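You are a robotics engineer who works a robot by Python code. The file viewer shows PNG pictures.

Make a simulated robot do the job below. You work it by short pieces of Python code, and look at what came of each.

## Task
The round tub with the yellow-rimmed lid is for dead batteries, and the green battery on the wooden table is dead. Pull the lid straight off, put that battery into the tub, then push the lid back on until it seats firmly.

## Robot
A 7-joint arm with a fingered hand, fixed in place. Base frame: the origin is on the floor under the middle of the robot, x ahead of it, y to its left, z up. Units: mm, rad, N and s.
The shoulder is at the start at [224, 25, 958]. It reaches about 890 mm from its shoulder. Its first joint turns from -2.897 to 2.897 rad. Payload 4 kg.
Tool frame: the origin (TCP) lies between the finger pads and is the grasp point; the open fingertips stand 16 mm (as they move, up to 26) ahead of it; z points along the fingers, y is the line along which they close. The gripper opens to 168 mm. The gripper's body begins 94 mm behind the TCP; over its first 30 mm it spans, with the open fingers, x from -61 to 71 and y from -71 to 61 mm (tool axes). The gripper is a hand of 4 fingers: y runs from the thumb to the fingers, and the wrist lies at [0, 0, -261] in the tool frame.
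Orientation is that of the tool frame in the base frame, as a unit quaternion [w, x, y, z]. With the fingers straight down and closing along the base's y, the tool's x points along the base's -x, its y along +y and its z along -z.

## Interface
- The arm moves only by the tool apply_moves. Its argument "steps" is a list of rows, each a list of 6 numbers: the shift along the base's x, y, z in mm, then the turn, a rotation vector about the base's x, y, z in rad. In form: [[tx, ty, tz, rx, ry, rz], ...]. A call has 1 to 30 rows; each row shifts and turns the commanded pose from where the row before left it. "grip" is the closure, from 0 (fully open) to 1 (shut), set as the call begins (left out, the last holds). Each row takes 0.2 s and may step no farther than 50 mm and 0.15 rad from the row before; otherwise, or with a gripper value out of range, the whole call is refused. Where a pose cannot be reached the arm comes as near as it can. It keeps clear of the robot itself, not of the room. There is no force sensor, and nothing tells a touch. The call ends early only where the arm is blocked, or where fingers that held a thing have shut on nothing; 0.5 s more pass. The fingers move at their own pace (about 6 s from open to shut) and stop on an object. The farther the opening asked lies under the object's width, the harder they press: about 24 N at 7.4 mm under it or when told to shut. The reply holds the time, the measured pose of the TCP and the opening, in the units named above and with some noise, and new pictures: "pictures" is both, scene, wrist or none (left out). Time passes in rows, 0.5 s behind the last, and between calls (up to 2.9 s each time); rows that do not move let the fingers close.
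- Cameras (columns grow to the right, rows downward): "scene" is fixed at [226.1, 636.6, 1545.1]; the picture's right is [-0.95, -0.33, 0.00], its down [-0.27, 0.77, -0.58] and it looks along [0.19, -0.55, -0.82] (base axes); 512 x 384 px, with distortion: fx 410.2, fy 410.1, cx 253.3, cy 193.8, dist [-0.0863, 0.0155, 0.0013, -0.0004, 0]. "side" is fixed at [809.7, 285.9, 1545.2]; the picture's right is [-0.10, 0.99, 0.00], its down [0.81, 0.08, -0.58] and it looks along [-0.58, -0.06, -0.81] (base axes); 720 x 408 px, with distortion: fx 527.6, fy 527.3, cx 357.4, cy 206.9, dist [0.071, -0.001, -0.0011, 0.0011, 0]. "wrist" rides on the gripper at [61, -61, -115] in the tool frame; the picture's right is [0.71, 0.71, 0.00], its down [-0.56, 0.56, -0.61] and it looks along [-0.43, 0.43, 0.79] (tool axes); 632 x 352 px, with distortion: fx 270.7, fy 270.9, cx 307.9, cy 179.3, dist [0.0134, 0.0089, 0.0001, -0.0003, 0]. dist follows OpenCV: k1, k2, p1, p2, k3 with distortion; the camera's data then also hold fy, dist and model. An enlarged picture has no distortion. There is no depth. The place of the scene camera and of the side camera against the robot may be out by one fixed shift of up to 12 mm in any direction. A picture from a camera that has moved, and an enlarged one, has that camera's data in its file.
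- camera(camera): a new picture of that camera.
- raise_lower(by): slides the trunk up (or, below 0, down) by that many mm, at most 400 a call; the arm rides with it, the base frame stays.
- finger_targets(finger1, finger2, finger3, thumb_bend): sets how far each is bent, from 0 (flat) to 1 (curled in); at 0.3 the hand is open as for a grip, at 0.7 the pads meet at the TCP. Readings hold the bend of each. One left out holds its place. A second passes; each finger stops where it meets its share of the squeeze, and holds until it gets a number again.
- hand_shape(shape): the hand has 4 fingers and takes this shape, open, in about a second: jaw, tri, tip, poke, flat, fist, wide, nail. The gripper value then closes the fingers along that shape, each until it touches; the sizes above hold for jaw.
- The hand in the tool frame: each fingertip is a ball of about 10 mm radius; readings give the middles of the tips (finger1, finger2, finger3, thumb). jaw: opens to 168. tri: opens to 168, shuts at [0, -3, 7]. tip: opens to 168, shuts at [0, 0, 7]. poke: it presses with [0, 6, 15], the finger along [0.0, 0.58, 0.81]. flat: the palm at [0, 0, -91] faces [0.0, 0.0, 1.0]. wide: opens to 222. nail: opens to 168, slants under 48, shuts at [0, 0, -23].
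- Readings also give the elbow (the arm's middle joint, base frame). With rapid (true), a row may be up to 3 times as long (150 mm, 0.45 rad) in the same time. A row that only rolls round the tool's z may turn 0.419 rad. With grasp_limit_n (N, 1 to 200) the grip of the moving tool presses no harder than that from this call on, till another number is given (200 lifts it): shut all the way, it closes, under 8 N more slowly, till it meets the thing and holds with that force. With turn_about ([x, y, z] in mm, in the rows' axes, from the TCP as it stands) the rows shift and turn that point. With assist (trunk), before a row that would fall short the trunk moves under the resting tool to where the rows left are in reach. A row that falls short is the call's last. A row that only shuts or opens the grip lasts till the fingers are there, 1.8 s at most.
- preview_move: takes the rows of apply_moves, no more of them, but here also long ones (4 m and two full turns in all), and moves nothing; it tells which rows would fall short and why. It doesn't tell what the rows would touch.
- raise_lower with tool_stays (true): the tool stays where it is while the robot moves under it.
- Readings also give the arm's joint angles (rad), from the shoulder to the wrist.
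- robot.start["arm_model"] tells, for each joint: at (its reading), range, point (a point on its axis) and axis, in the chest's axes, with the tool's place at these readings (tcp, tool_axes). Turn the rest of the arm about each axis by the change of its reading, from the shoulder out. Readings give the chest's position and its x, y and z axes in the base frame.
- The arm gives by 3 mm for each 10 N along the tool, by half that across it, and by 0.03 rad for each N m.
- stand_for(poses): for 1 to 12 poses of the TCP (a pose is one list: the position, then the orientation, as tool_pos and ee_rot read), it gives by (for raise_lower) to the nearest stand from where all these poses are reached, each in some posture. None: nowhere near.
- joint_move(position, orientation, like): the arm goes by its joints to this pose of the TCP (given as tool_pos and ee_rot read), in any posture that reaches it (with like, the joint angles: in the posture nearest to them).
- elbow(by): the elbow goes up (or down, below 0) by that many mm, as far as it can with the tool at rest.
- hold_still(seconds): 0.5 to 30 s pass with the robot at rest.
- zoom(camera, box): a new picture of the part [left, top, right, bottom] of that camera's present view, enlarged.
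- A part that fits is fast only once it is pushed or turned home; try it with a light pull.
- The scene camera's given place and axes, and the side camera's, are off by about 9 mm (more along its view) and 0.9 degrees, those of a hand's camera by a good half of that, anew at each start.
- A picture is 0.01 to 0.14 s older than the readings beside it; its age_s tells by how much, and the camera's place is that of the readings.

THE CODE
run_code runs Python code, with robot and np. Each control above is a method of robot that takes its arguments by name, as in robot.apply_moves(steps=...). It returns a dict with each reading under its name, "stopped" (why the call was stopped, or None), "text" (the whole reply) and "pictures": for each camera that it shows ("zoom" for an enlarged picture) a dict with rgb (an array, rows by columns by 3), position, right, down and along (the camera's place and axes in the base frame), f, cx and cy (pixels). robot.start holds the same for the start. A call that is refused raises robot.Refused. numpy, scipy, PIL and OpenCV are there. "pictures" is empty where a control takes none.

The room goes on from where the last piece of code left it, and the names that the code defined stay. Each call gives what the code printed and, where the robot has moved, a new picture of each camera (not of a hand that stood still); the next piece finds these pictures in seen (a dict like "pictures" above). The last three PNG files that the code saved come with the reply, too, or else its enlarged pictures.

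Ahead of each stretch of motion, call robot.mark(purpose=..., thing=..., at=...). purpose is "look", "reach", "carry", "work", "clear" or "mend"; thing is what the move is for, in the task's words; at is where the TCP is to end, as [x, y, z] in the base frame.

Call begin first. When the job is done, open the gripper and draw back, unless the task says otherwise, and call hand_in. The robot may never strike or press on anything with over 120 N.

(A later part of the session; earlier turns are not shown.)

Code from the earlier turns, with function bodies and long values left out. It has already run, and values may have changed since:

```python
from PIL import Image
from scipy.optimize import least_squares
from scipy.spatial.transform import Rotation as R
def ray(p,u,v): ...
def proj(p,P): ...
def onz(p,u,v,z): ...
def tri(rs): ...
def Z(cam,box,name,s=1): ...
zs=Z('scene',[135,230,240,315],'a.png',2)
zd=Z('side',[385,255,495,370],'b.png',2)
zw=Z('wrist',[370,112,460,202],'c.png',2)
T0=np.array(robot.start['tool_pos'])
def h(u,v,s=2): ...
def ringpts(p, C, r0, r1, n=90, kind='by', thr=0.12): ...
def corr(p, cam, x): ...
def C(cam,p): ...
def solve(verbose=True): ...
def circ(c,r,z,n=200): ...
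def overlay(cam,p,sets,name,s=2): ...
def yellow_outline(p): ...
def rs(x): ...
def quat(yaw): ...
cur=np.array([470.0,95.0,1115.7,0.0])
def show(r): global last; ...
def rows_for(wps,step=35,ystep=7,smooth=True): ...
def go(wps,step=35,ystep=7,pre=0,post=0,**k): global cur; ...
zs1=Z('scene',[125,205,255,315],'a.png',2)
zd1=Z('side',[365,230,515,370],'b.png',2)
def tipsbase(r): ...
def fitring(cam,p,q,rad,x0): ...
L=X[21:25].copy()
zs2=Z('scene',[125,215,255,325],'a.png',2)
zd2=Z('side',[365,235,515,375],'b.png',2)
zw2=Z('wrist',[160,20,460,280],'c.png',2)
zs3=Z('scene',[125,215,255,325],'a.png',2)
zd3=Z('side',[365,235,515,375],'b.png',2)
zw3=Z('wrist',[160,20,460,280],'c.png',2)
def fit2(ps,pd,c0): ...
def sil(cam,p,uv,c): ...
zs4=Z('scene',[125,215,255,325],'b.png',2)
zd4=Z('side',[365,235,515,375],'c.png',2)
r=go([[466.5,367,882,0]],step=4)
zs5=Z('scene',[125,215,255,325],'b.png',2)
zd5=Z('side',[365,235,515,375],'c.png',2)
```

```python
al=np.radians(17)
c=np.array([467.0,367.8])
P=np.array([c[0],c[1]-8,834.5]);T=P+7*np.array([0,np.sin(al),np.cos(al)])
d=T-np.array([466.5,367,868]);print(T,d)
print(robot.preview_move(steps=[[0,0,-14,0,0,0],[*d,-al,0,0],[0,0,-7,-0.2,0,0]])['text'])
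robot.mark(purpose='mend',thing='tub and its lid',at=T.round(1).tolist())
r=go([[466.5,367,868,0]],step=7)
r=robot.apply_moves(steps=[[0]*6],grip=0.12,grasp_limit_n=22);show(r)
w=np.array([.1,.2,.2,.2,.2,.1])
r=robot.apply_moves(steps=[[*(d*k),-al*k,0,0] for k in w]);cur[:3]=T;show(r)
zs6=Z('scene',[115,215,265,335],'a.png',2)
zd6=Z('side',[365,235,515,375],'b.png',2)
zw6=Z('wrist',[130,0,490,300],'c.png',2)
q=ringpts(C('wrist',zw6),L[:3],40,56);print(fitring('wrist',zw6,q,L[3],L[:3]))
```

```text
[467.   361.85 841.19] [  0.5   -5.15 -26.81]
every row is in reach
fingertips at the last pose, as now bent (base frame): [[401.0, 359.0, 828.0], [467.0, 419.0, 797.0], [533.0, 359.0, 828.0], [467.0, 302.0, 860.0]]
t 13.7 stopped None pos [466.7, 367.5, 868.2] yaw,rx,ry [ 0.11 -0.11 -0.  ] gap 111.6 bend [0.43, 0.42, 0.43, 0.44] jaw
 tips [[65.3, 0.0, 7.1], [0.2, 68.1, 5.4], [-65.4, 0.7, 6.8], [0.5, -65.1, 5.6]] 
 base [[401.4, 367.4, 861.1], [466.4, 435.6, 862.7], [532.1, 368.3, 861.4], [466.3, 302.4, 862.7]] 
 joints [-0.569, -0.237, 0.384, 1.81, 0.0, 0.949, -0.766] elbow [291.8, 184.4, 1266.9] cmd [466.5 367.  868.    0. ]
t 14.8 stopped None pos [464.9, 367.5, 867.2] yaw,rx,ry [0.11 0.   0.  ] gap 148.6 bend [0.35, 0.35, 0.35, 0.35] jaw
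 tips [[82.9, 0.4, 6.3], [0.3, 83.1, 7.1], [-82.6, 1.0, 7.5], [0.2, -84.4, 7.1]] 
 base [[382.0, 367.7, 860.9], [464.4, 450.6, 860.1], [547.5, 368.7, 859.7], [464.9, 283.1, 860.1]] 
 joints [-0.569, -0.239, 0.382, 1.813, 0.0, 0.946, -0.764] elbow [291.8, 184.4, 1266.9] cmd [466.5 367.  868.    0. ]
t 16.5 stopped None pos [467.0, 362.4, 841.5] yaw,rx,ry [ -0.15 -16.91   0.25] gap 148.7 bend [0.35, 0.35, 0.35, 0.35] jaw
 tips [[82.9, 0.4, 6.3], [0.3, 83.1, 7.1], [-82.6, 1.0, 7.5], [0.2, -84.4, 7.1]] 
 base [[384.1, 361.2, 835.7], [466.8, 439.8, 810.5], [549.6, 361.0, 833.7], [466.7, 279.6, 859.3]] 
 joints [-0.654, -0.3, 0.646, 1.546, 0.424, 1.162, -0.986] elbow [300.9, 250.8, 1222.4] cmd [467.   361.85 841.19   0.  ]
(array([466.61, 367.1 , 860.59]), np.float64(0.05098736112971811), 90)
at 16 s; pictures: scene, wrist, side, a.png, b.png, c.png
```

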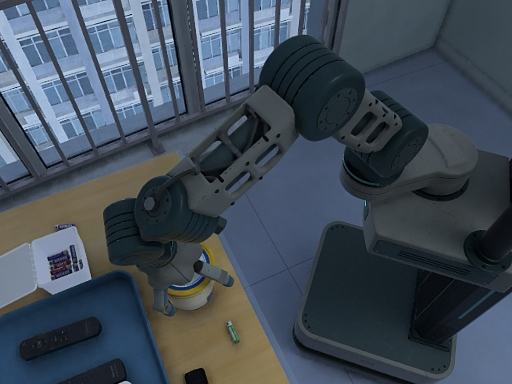

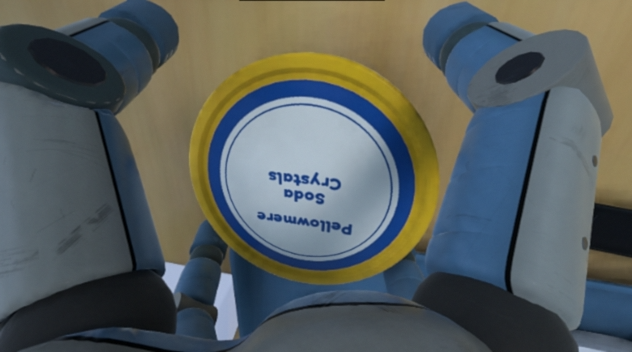

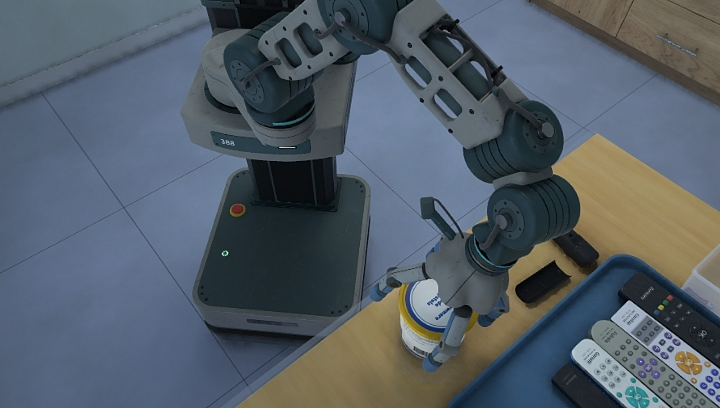

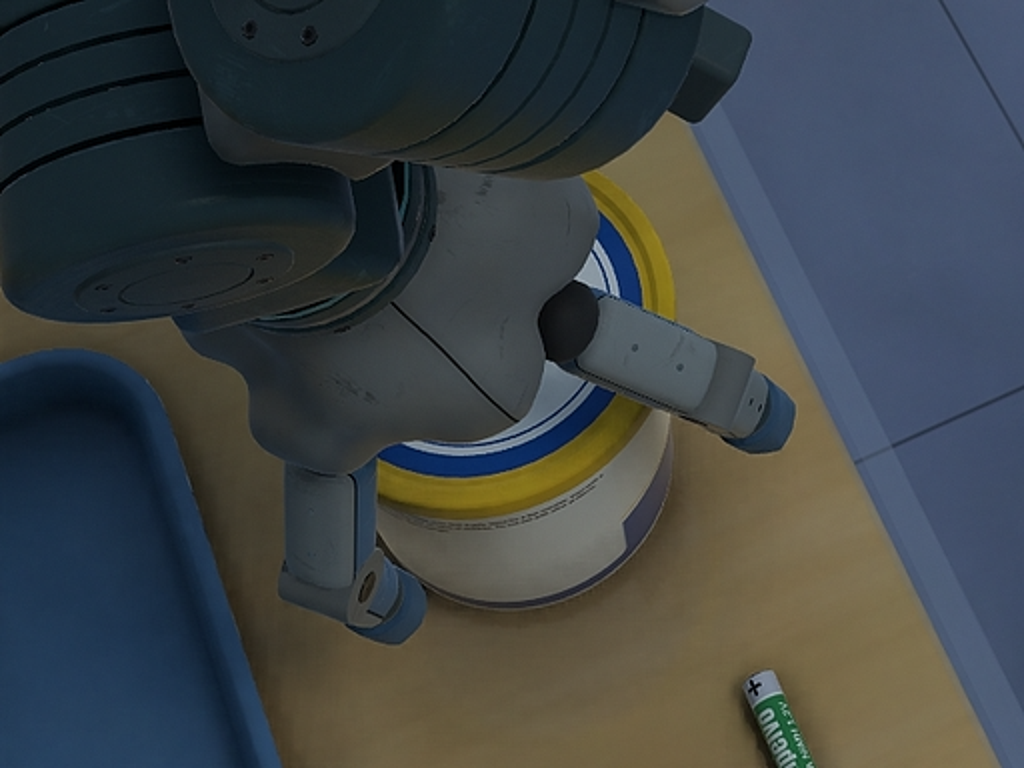

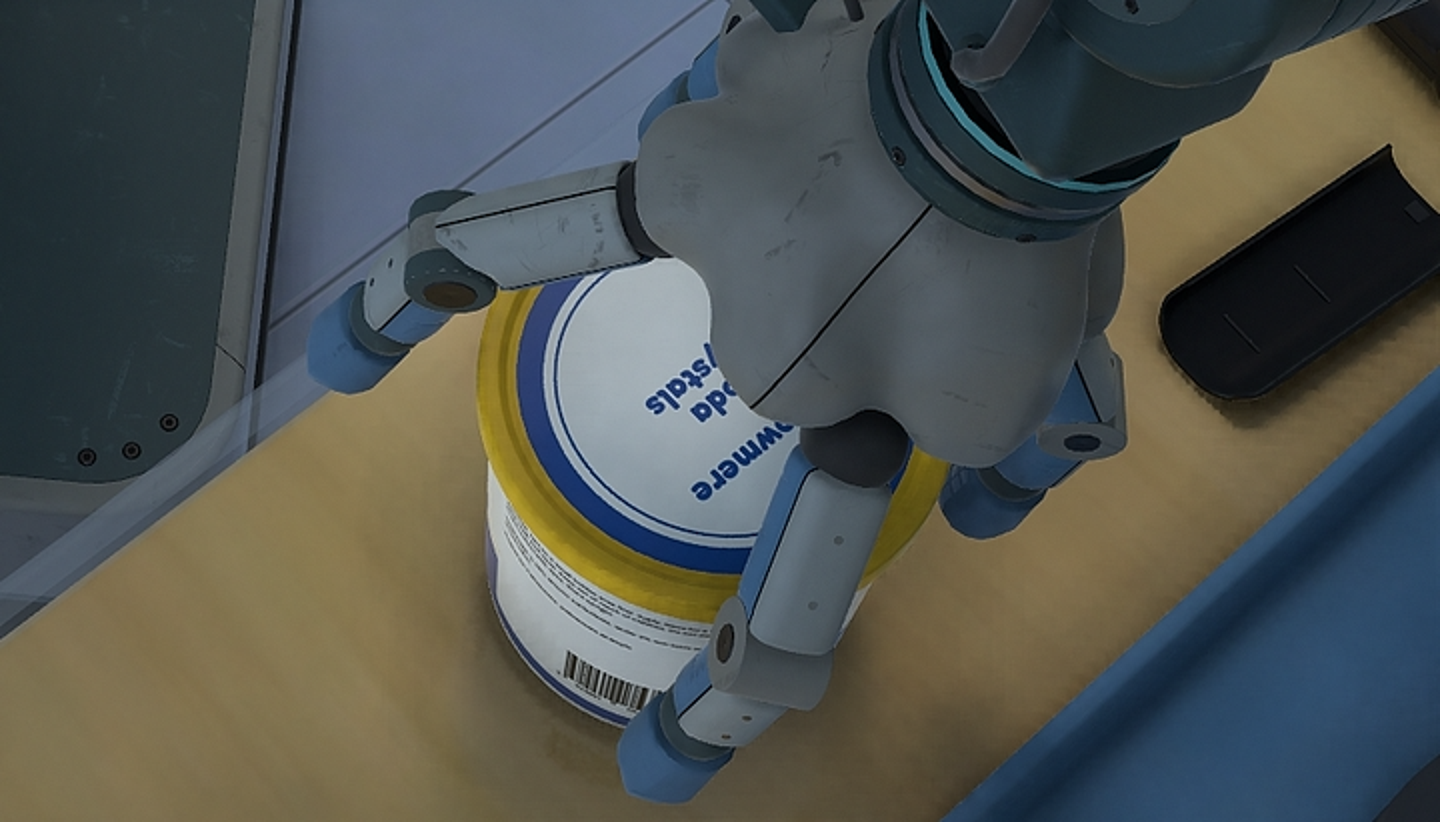

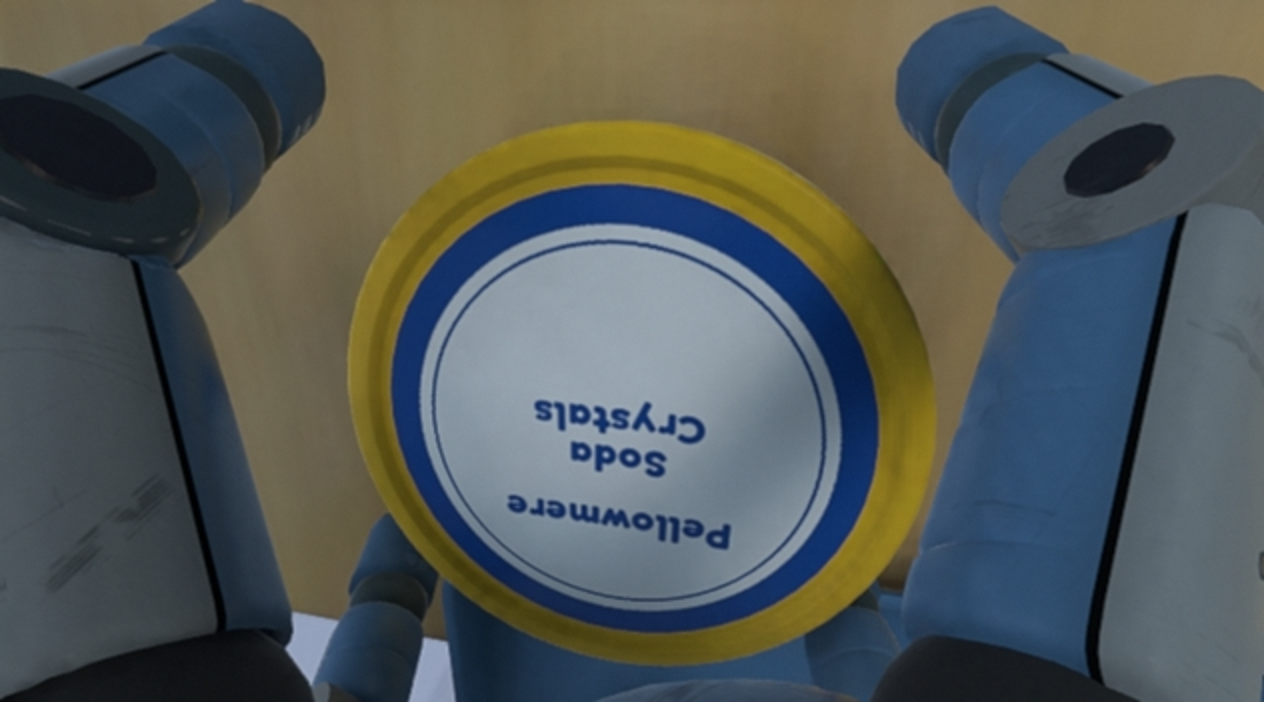

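```python
robot.mark(purpose='reach',thing='tub and its lid',at=T.round(1).tolist())
r=robot.apply_moves(steps=[[0]*6],grip=0.47,grasp_limit_n=22);show(r)
zs7=Z('scene',[125,215,255,325],'a.png',2)
zd7=Z('side',[365,235,515,375],'b.png',2)
zw7=Z('wrist',[130,0,490,300],'c.png',2)
q=ringpts(C('wrist',zw7),L[:3],40,56);print(fitring('wrist',zw7,q,L[3],L[:3]));print(fit2(zs7,zd7,L[:3]))
```

```text
t 18.2 stopped None pos [467.1, 361.7, 840.6] yaw,rx,ry [ -0.15 -16.55   0.25] gap 102.9 bend [0.46, 0.41, 0.46, 0.46] jaw
 tips [[59.1, 0.1, 6.2], [-0.3, 69.4, 7.2], [-59.7, 0.2, 7.0], [-0.9, -59.3, 6.3]] 
 base [[408.0, 360.2, 834.8], [467.5, 426.2, 813.9], [526.8, 359.7, 833.6], [467.9, 303.1, 851.5]] 
 joints [-0.653, -0.298, 0.637, 1.56, 0.405, 1.152, -0.972] elbow [298.0, 249.2, 1226.8] cmd [467.   361.85 841.19   0.  ]
(array([467.72, 367.3 , 860.88]), np.float64(0.08561425192055627), 90)
(array([467.02, 368.12, 860.17]), np.float64(0.044328094420095), 131)
at 18 s; pictures: scene, wrist, side, a.png, b.png, c.png
```

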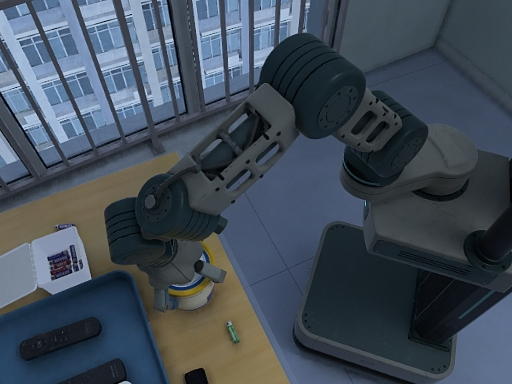

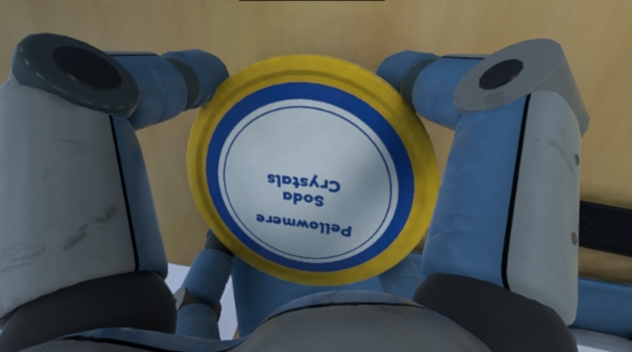

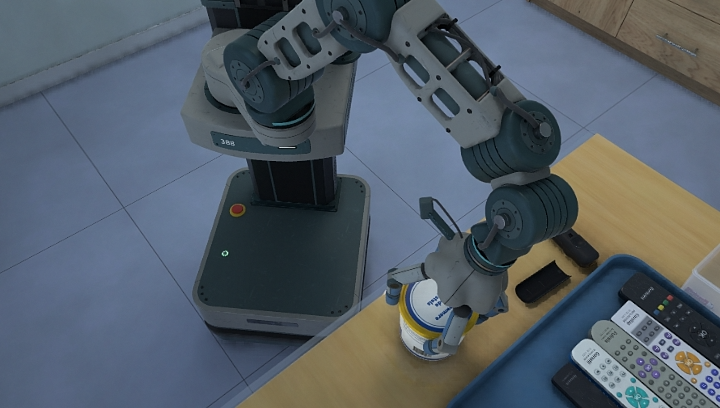

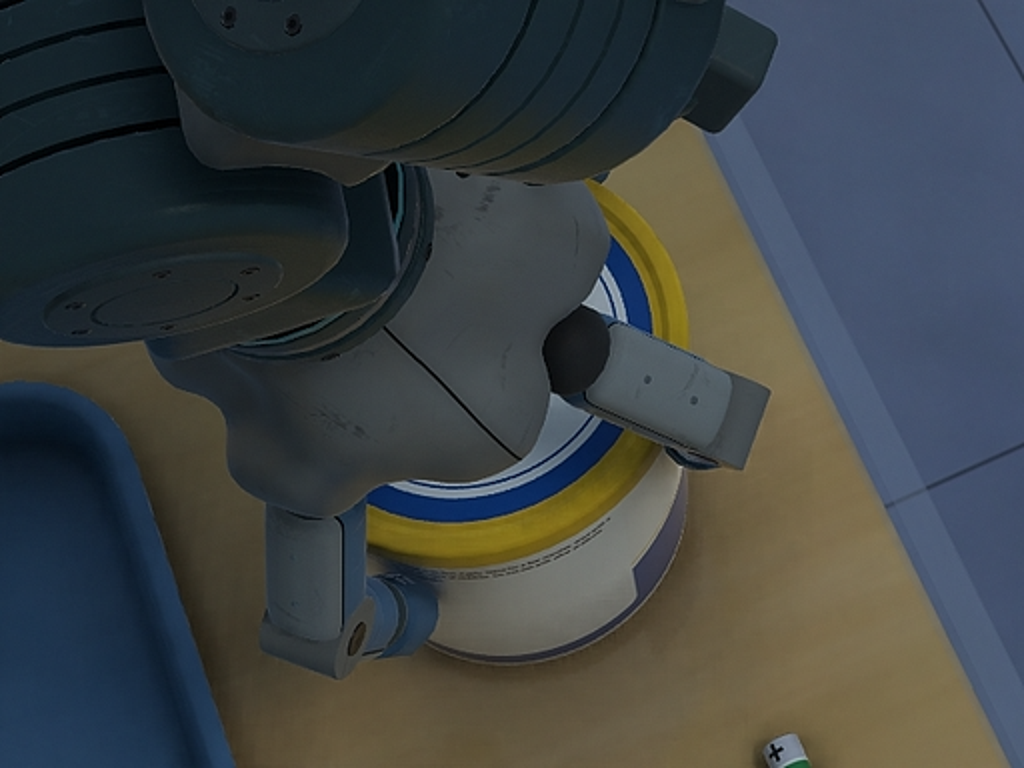

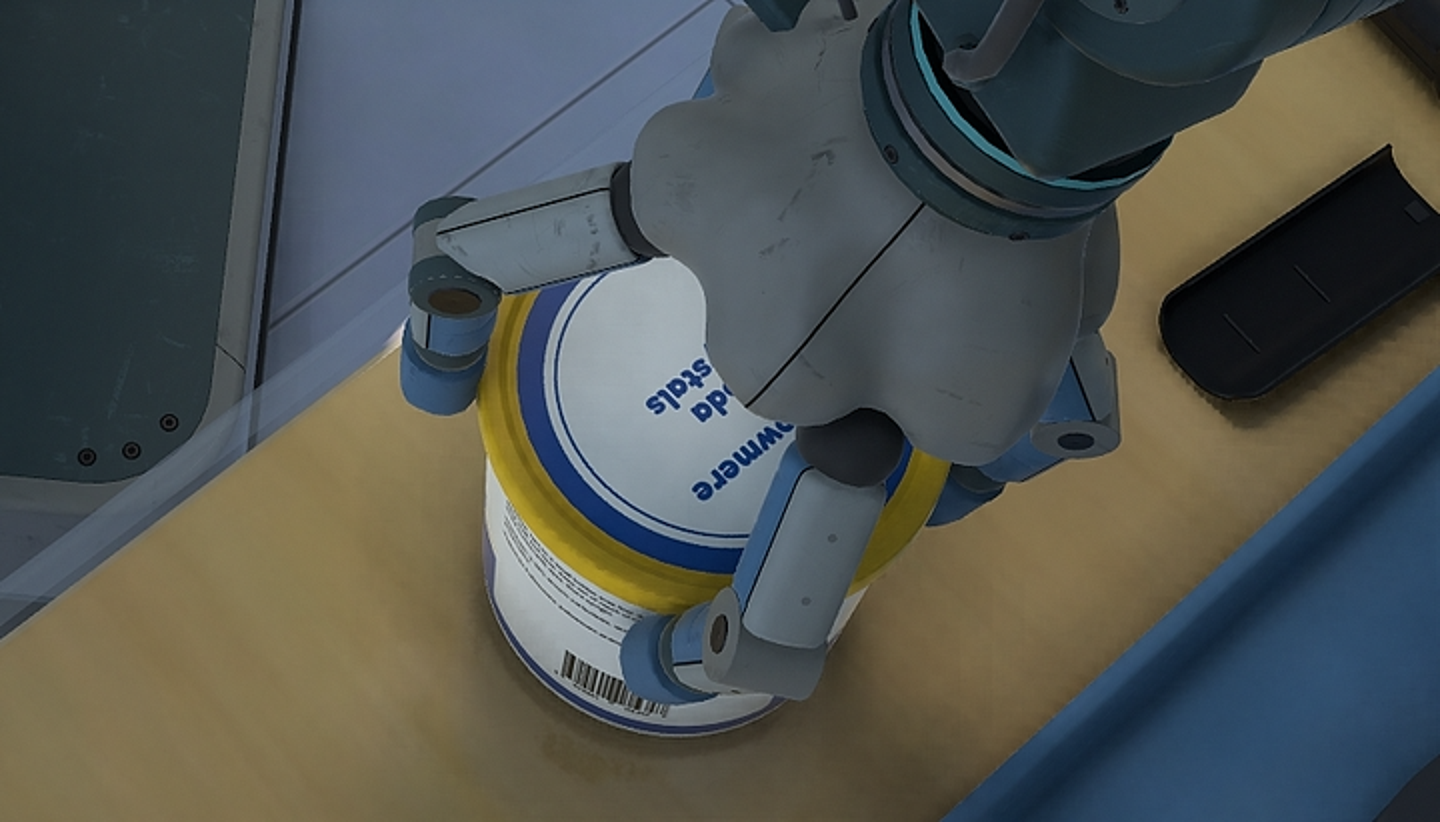

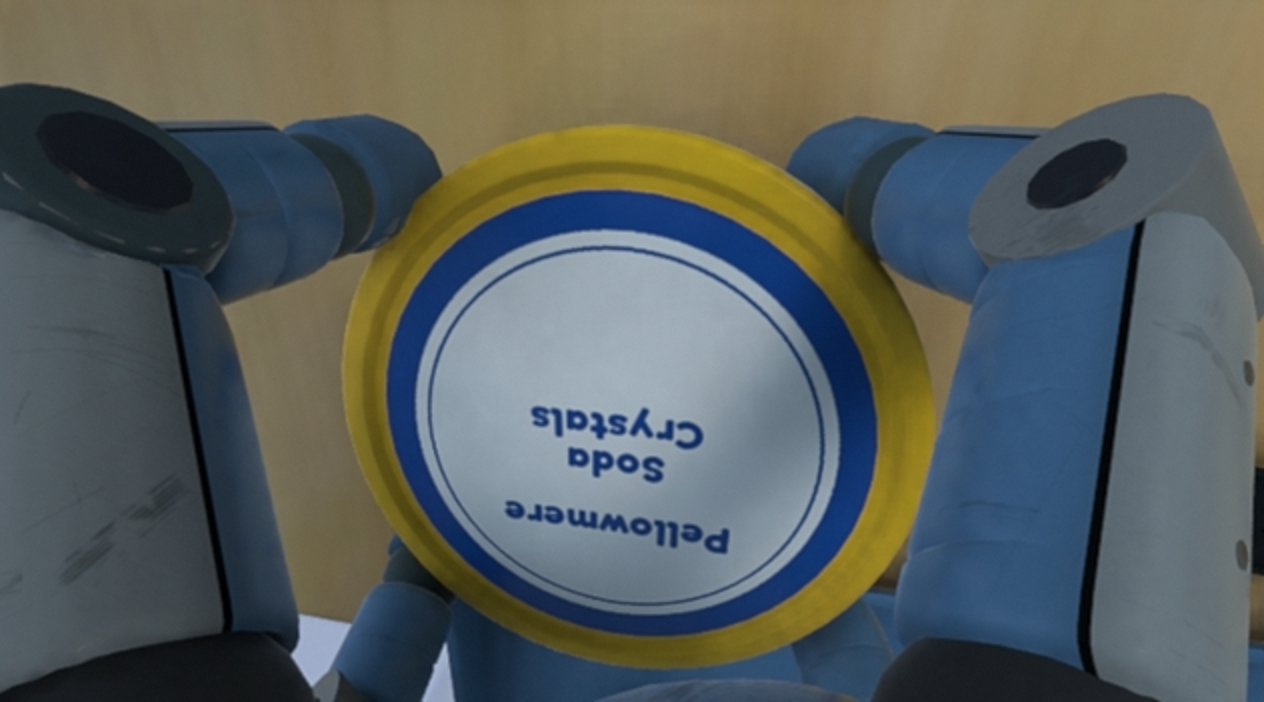

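```python
def fitpose(views,c0):
    qs=[(C(cam,p),ringpts(C(cam,p),c0,42,55,n=180)) for cam,p in views]
    def f(x):
        o=[];n=R.from_rotvec([x[3],x[4],0]).apply([0,0,1])
        for pp,q in qs:
            d=pp['along']+np.outer((q[:,0]-pp['cx'])/pp['f'],pp['right'])+np.outer((q[:,1]-pp['cy'])/pp['f'],pp['down'])
            W=pp['position']+d*(((x[:3]-pp['position'])@n)/(d@n))[:,None]
            o.append(np.linalg.norm(W-x[:3],axis=1)-L[3])
        return np.concatenate(o)
    s=least_squares(f,[*c0,0,0],loss='soft_l1',f_scale=.15,x_scale=[1,1,1,.02,.02])
    s=least_squares(f,s.x,loss='cauchy',f_scale=.15,x_scale=[1,1,1,.02,.02])
    return s.x[:3],np.degrees(s.x[3:]),round(np.median(abs(s.fun)),3),len(s.fun)
print(fitpose([('scene',zs7),('side',zd7)],L[:3]))
robot.mark(purpose='work',thing='yellow-rimmed lid',at=[467,362.7,835])
r=robot.apply_moves(steps=[[0,0,-2.5,-0.015,0,0],[0,0,-2,-0.025,0,0],[0,0,-1,-0.03,0,0],[0,0,-0.5,-0.03,0,0],[0,0,0,-0.025,0,0],[0,0,0,-0.02,0,0]],turn_about=[0,-2.05,-6.7]);show(r)
zs8=Z('scene',[125,215,255,325],'a.png',2)
zd8=Z('side',[365,235,515,375],'b.png',2)
zw8=Z('wrist',[130,0,490,300],'c.png',2)
print(fitpose([('scene',zs8),('side',zd8)],L[:3]+[0,3,1]))
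```

```text
(array([467.13, 368.04, 860.2 ]), array([-0.42, -0.25]), np.float64(0.032), 131)
t 19.7 stopped None pos [468.7, 370.1, 845.2] yaw,rx,ry [ -0.   -22.84   0.58] gap 102.5 bend [0.46, 0.41, 0.46, 0.46] jaw
 tips [[59.1, 0.1, 6.2], [0.4, 69.3, 6.7], [-59.7, 0.2, 7.0], [-0.9, -59.3, 6.3]] 
 base [[409.5, 367.8, 840.1], [468.0, 431.4, 812.1], [528.3, 367.6, 838.1], [469.8, 313.0, 862.4]] 
 joints [-0.7, -0.321, 0.812, 1.309, 0.784, 1.292, -1.281] elbow [299.7, 288.8, 1189.2] cmd [467.   361.85 841.19   0.  ]
(array([469.3 , 377.86, 863.42]), array([-5.76, -1.32]), np.float64(0.025), 45)
at 20 s; pictures: scene, wrist, side, a.png, b.png, c.png
```

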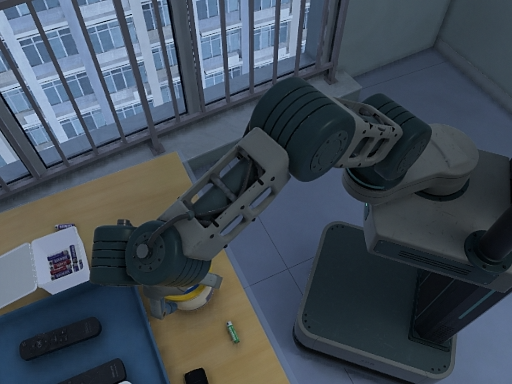

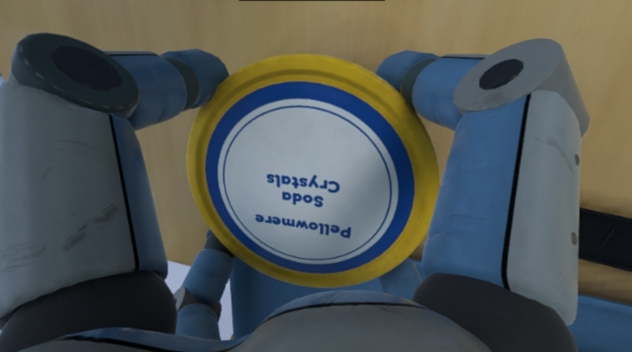

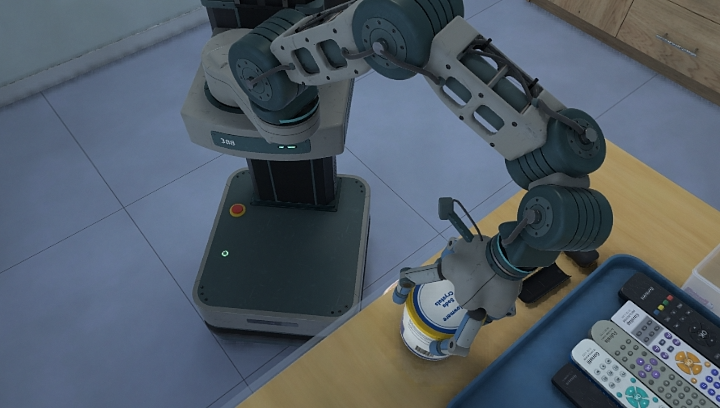

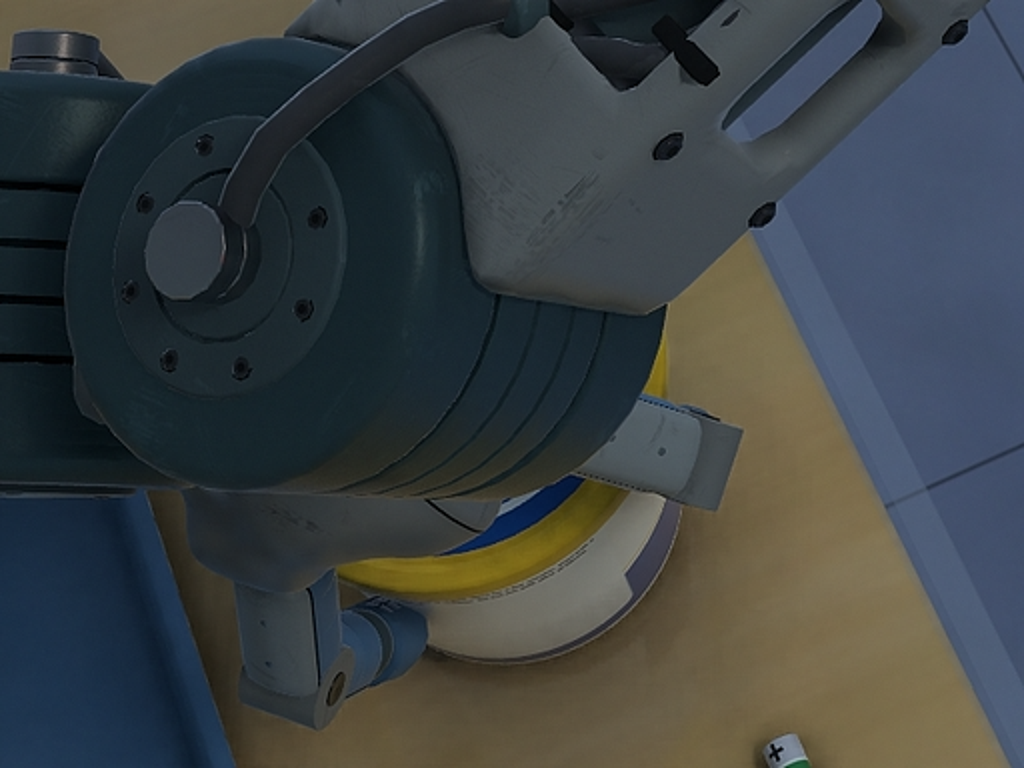

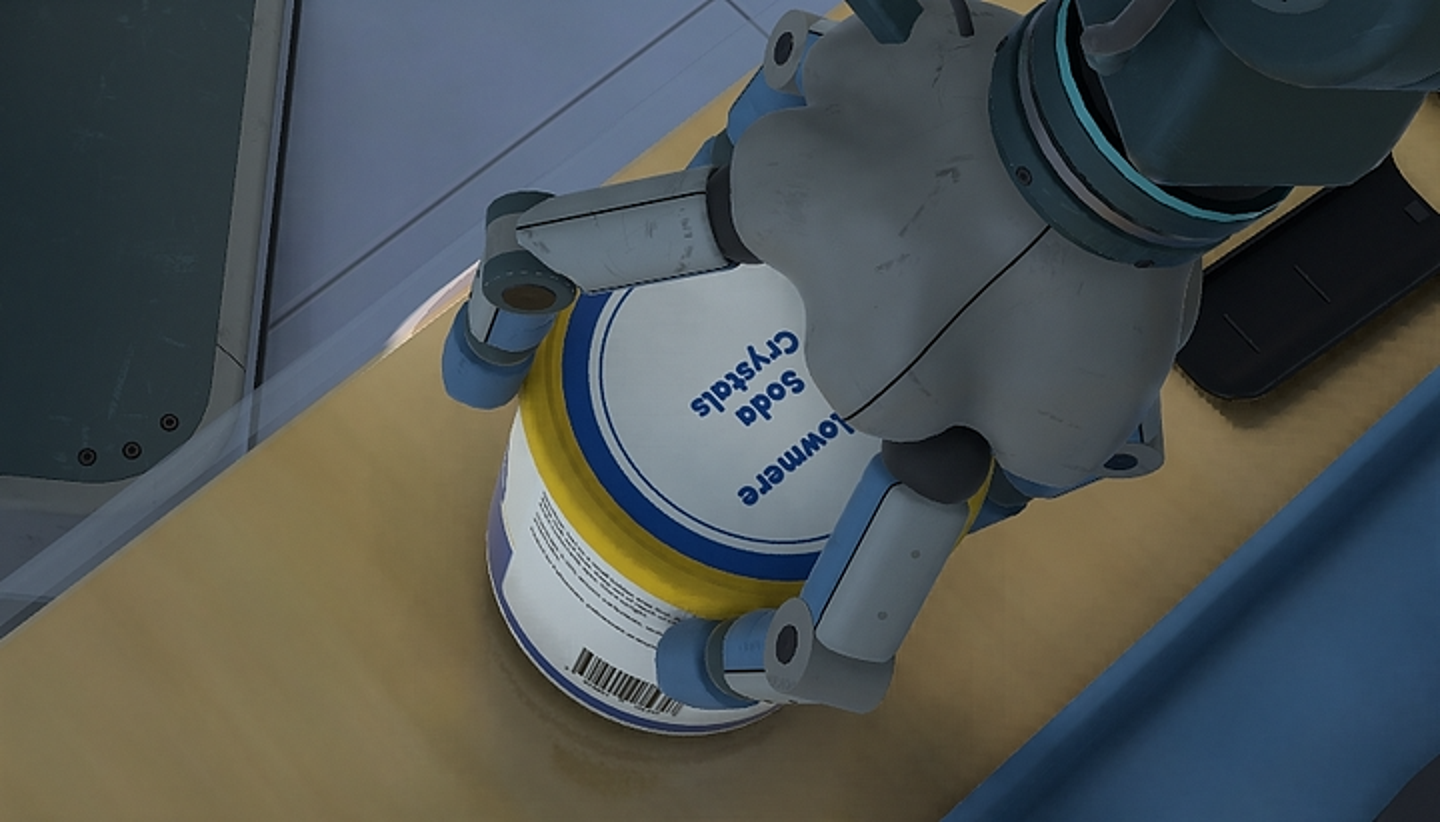

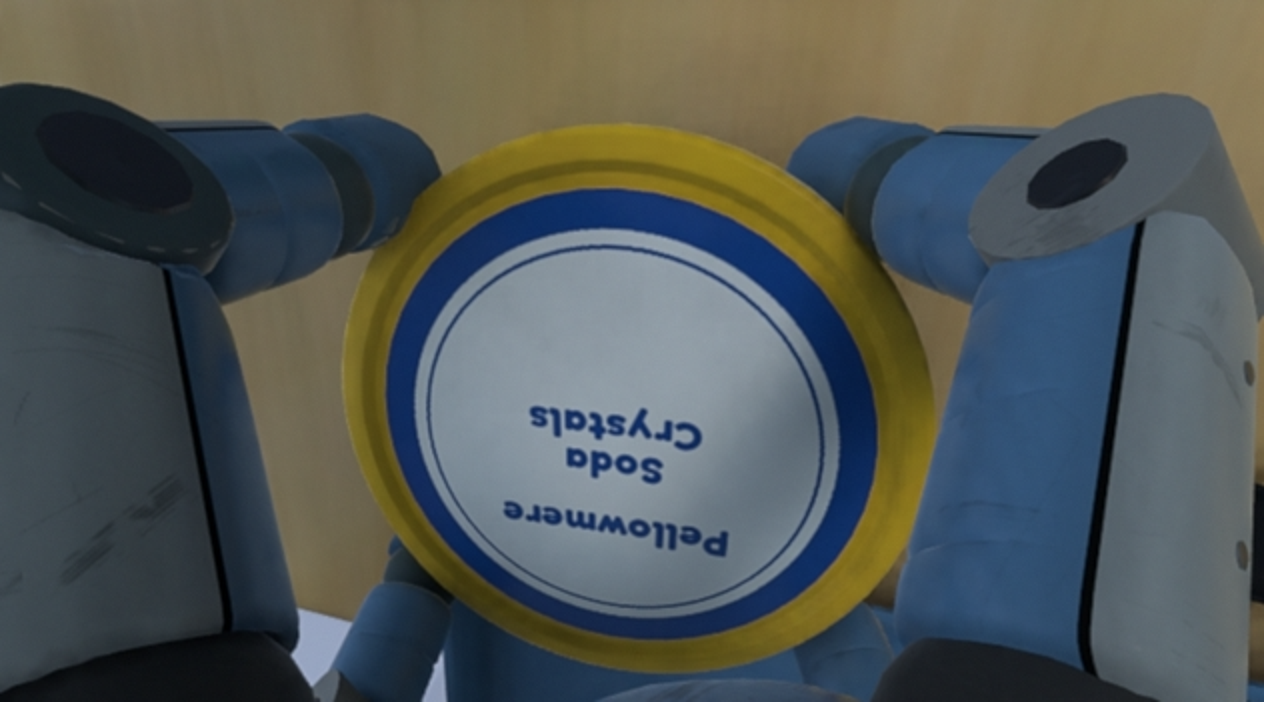

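```python
def intool(p,c0):
    c,ang,e,n=fitpose([('wrist',p)],c0)
    p0=robot.start['pictures']['wrist']
    M0=np.stack([p0['right'],p0['down'],p0['along']],1);M=np.stack([p['right'],p['down'],p['along']],1)
    Q=M0@M.T
    nn=Q@R.from_rotvec([*np.radians(ang),0]).apply([0,0,1])
    return 'rel',Q@(c-p['position'])+p0['position']-T0,np.degrees([-np.arcsin(nn[1]),np.arcsin(nn[0])]),'abs',c,ang,e,n
for n,p,c0 in(('2',zw2,L[:3]),('3',zw3,L[:3]+[0,0,17]),('6',zw6,L[:3]),('7',zw7,L[:3]),('8',zw8,np.array([469.3,377.9,863.4]))):
    print(n,*intool(p,c0))
print(r['text'])
a=Z('side',[380,262,440,322],'a.png',2)
b=Z('wrist',[150,35,270,135],'b.png',2)
c_=Z('wrist',[350,35,470,135],'c.png',2)
```

```text
2 rel [-0.62  0.51 -3.9 ] [-0.06 -0.03] abs [466.88 366.78 859.88] [-0.03  0.01] 0.031 180
3 rel [-0.67  0.66 -4.39] [-0.13 -0.1 ] abs [466.78 367.88 876.89] [-0.21 -0.06] 0.031 180
6 rel [-0.87 -0.06 19.21] [16.88 -0.3 ] abs [466.6  367.14 860.51] [-0.06 -0.14] 0.028 180
7 rel [-0.19 -0.01 20.34] [16.05 -0.21] abs [467.66 367.43 860.91] [-0.37 -0.1 ] 0.032 180
8 rel [-0.21 -0.49 20.94] [17.07  0.01] abs [467.1  378.26 865.46] [-5.61  0.42] 0.032 180
time_s: 19.7
tool_pos: [468.7, 370.1, 845.2]
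ee_rot: [-0.005, -0.001, 0.98, -0.198]
finger_gap: 102.5
shape: jaw
bend: [0.46, 0.41, 0.46, 0.46]
fingertips: [[59.1, 0.1, 6.2], [0.4, 69.3, 6.7], [-59.7, 0.2, 7.0], [-0.9, -59.3, 6.3]]
joint angles: [-0.7, -0.321, 0.812, 1.309, 0.784, 1.292, -1.281]
elbow: [299.7, 288.8, 1189.2]
joints allow a turn about the tool's z of: [5.061, -1.571]
trunk travel left (down, up): [-521.0, 69.0]
chest position: [-1.4, 0.5, 1037.0]
chest axes: [[1.0, 0.0005, 0.0012], [-0.0005, 1.0, 0.0001], [-0.0012, -0.0001, 1.0]]
at 20 s; pictures: a.png, b.png, c.png
```

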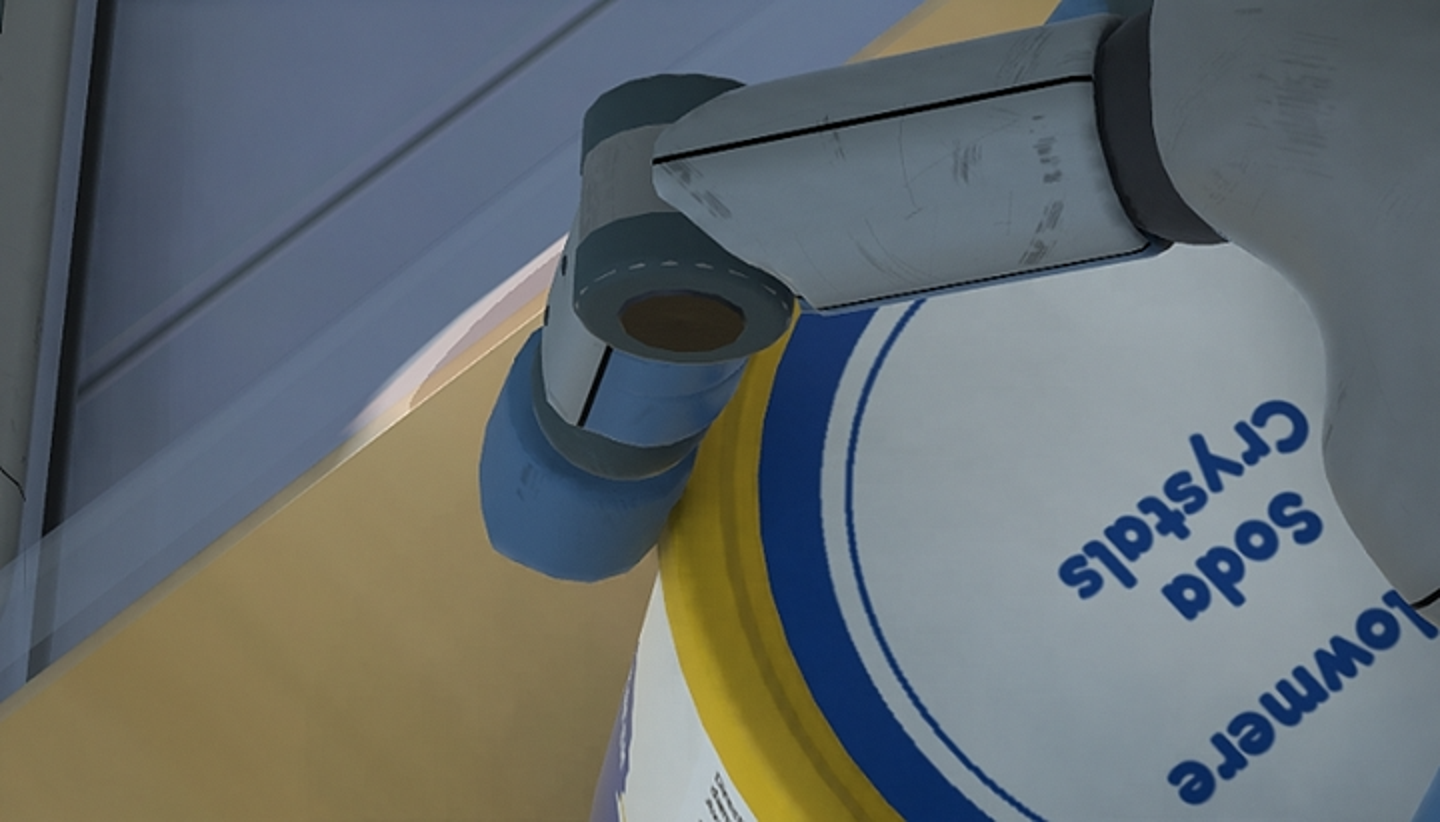

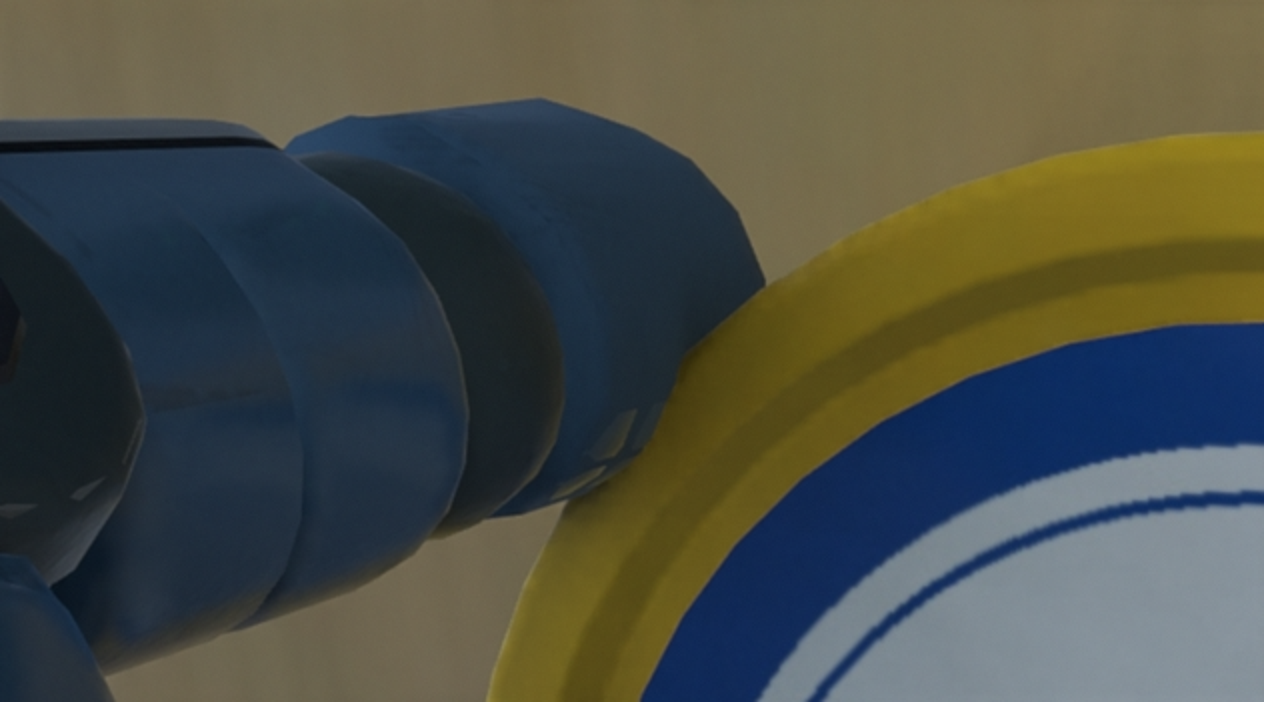

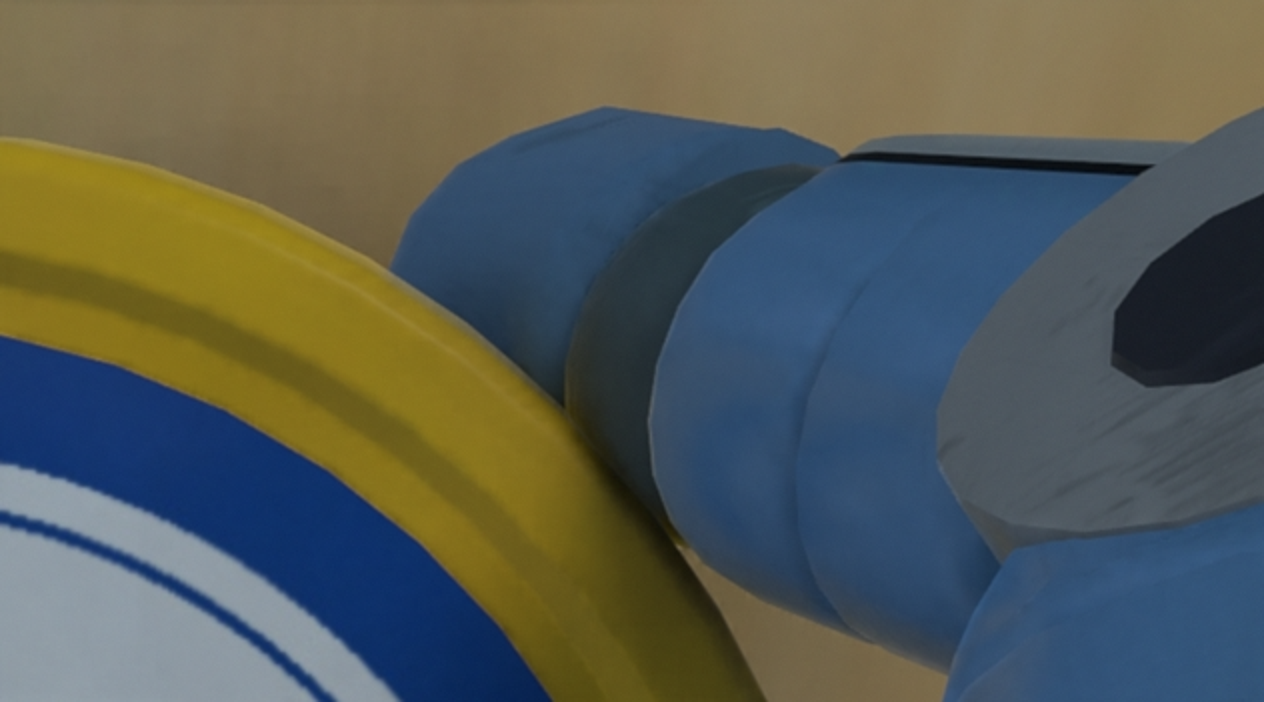

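```python
robot.mark(purpose='work',thing='yellow-rimmed lid',at=[467,364,840])
r=robot.finger_targets(finger2=0.39,thumb_bend=0.48);show(r)
print(r['chest position'],r['chest axes'])
zs9=Z('scene',[125,215,255,325],'a.png',2)
zd9=Z('side',[365,235,515,375],'b.png',2)
zw9=Z('wrist',[130,0,490,300],'c.png',2)
print(*intool(zw9,np.array([467.3,375,864.4])))
```

```text
t 20.7 stopped None pos [468.4, 364.2, 838.5] yaw,rx,ry [ -0.27 -24.6    0.18] gap 70.1 bend [0.46, 0.37, 0.46, 0.44] fingers
 tips [[60.6, -0.8, 6.2], [0.1, 78.7, 6.3], [-60.8, 0.7, 5.8], [-0.6, -61.1, 6.6]] 
 base [[407.8, 361.2, 833.3], [468.6, 433.1, 800.0], [529.2, 362.2, 832.9], [468.8, 305.9, 857.9]] 
 joints [-0.714, -0.319, 0.838, 1.3, 0.85, 1.283, -1.323] elbow [295.4, 297.6, 1189.6] cmd [467.   361.85 841.19   0.  ]
[0.2, -0.2, 1036.9] [[1.0, -0.0007, 0.0005], [0.0007, 1.0, 0.0005], [-0.0005, -0.0005, 1.0]]
rel [ 0.02 -1.52 22.32] [24.53  0.02] abs [468.78 371.08 860.12] [-0.11 -0.08] 0.039 149
at 21 s; pictures: scene, wrist, side, a.png, b.png, c.png
```

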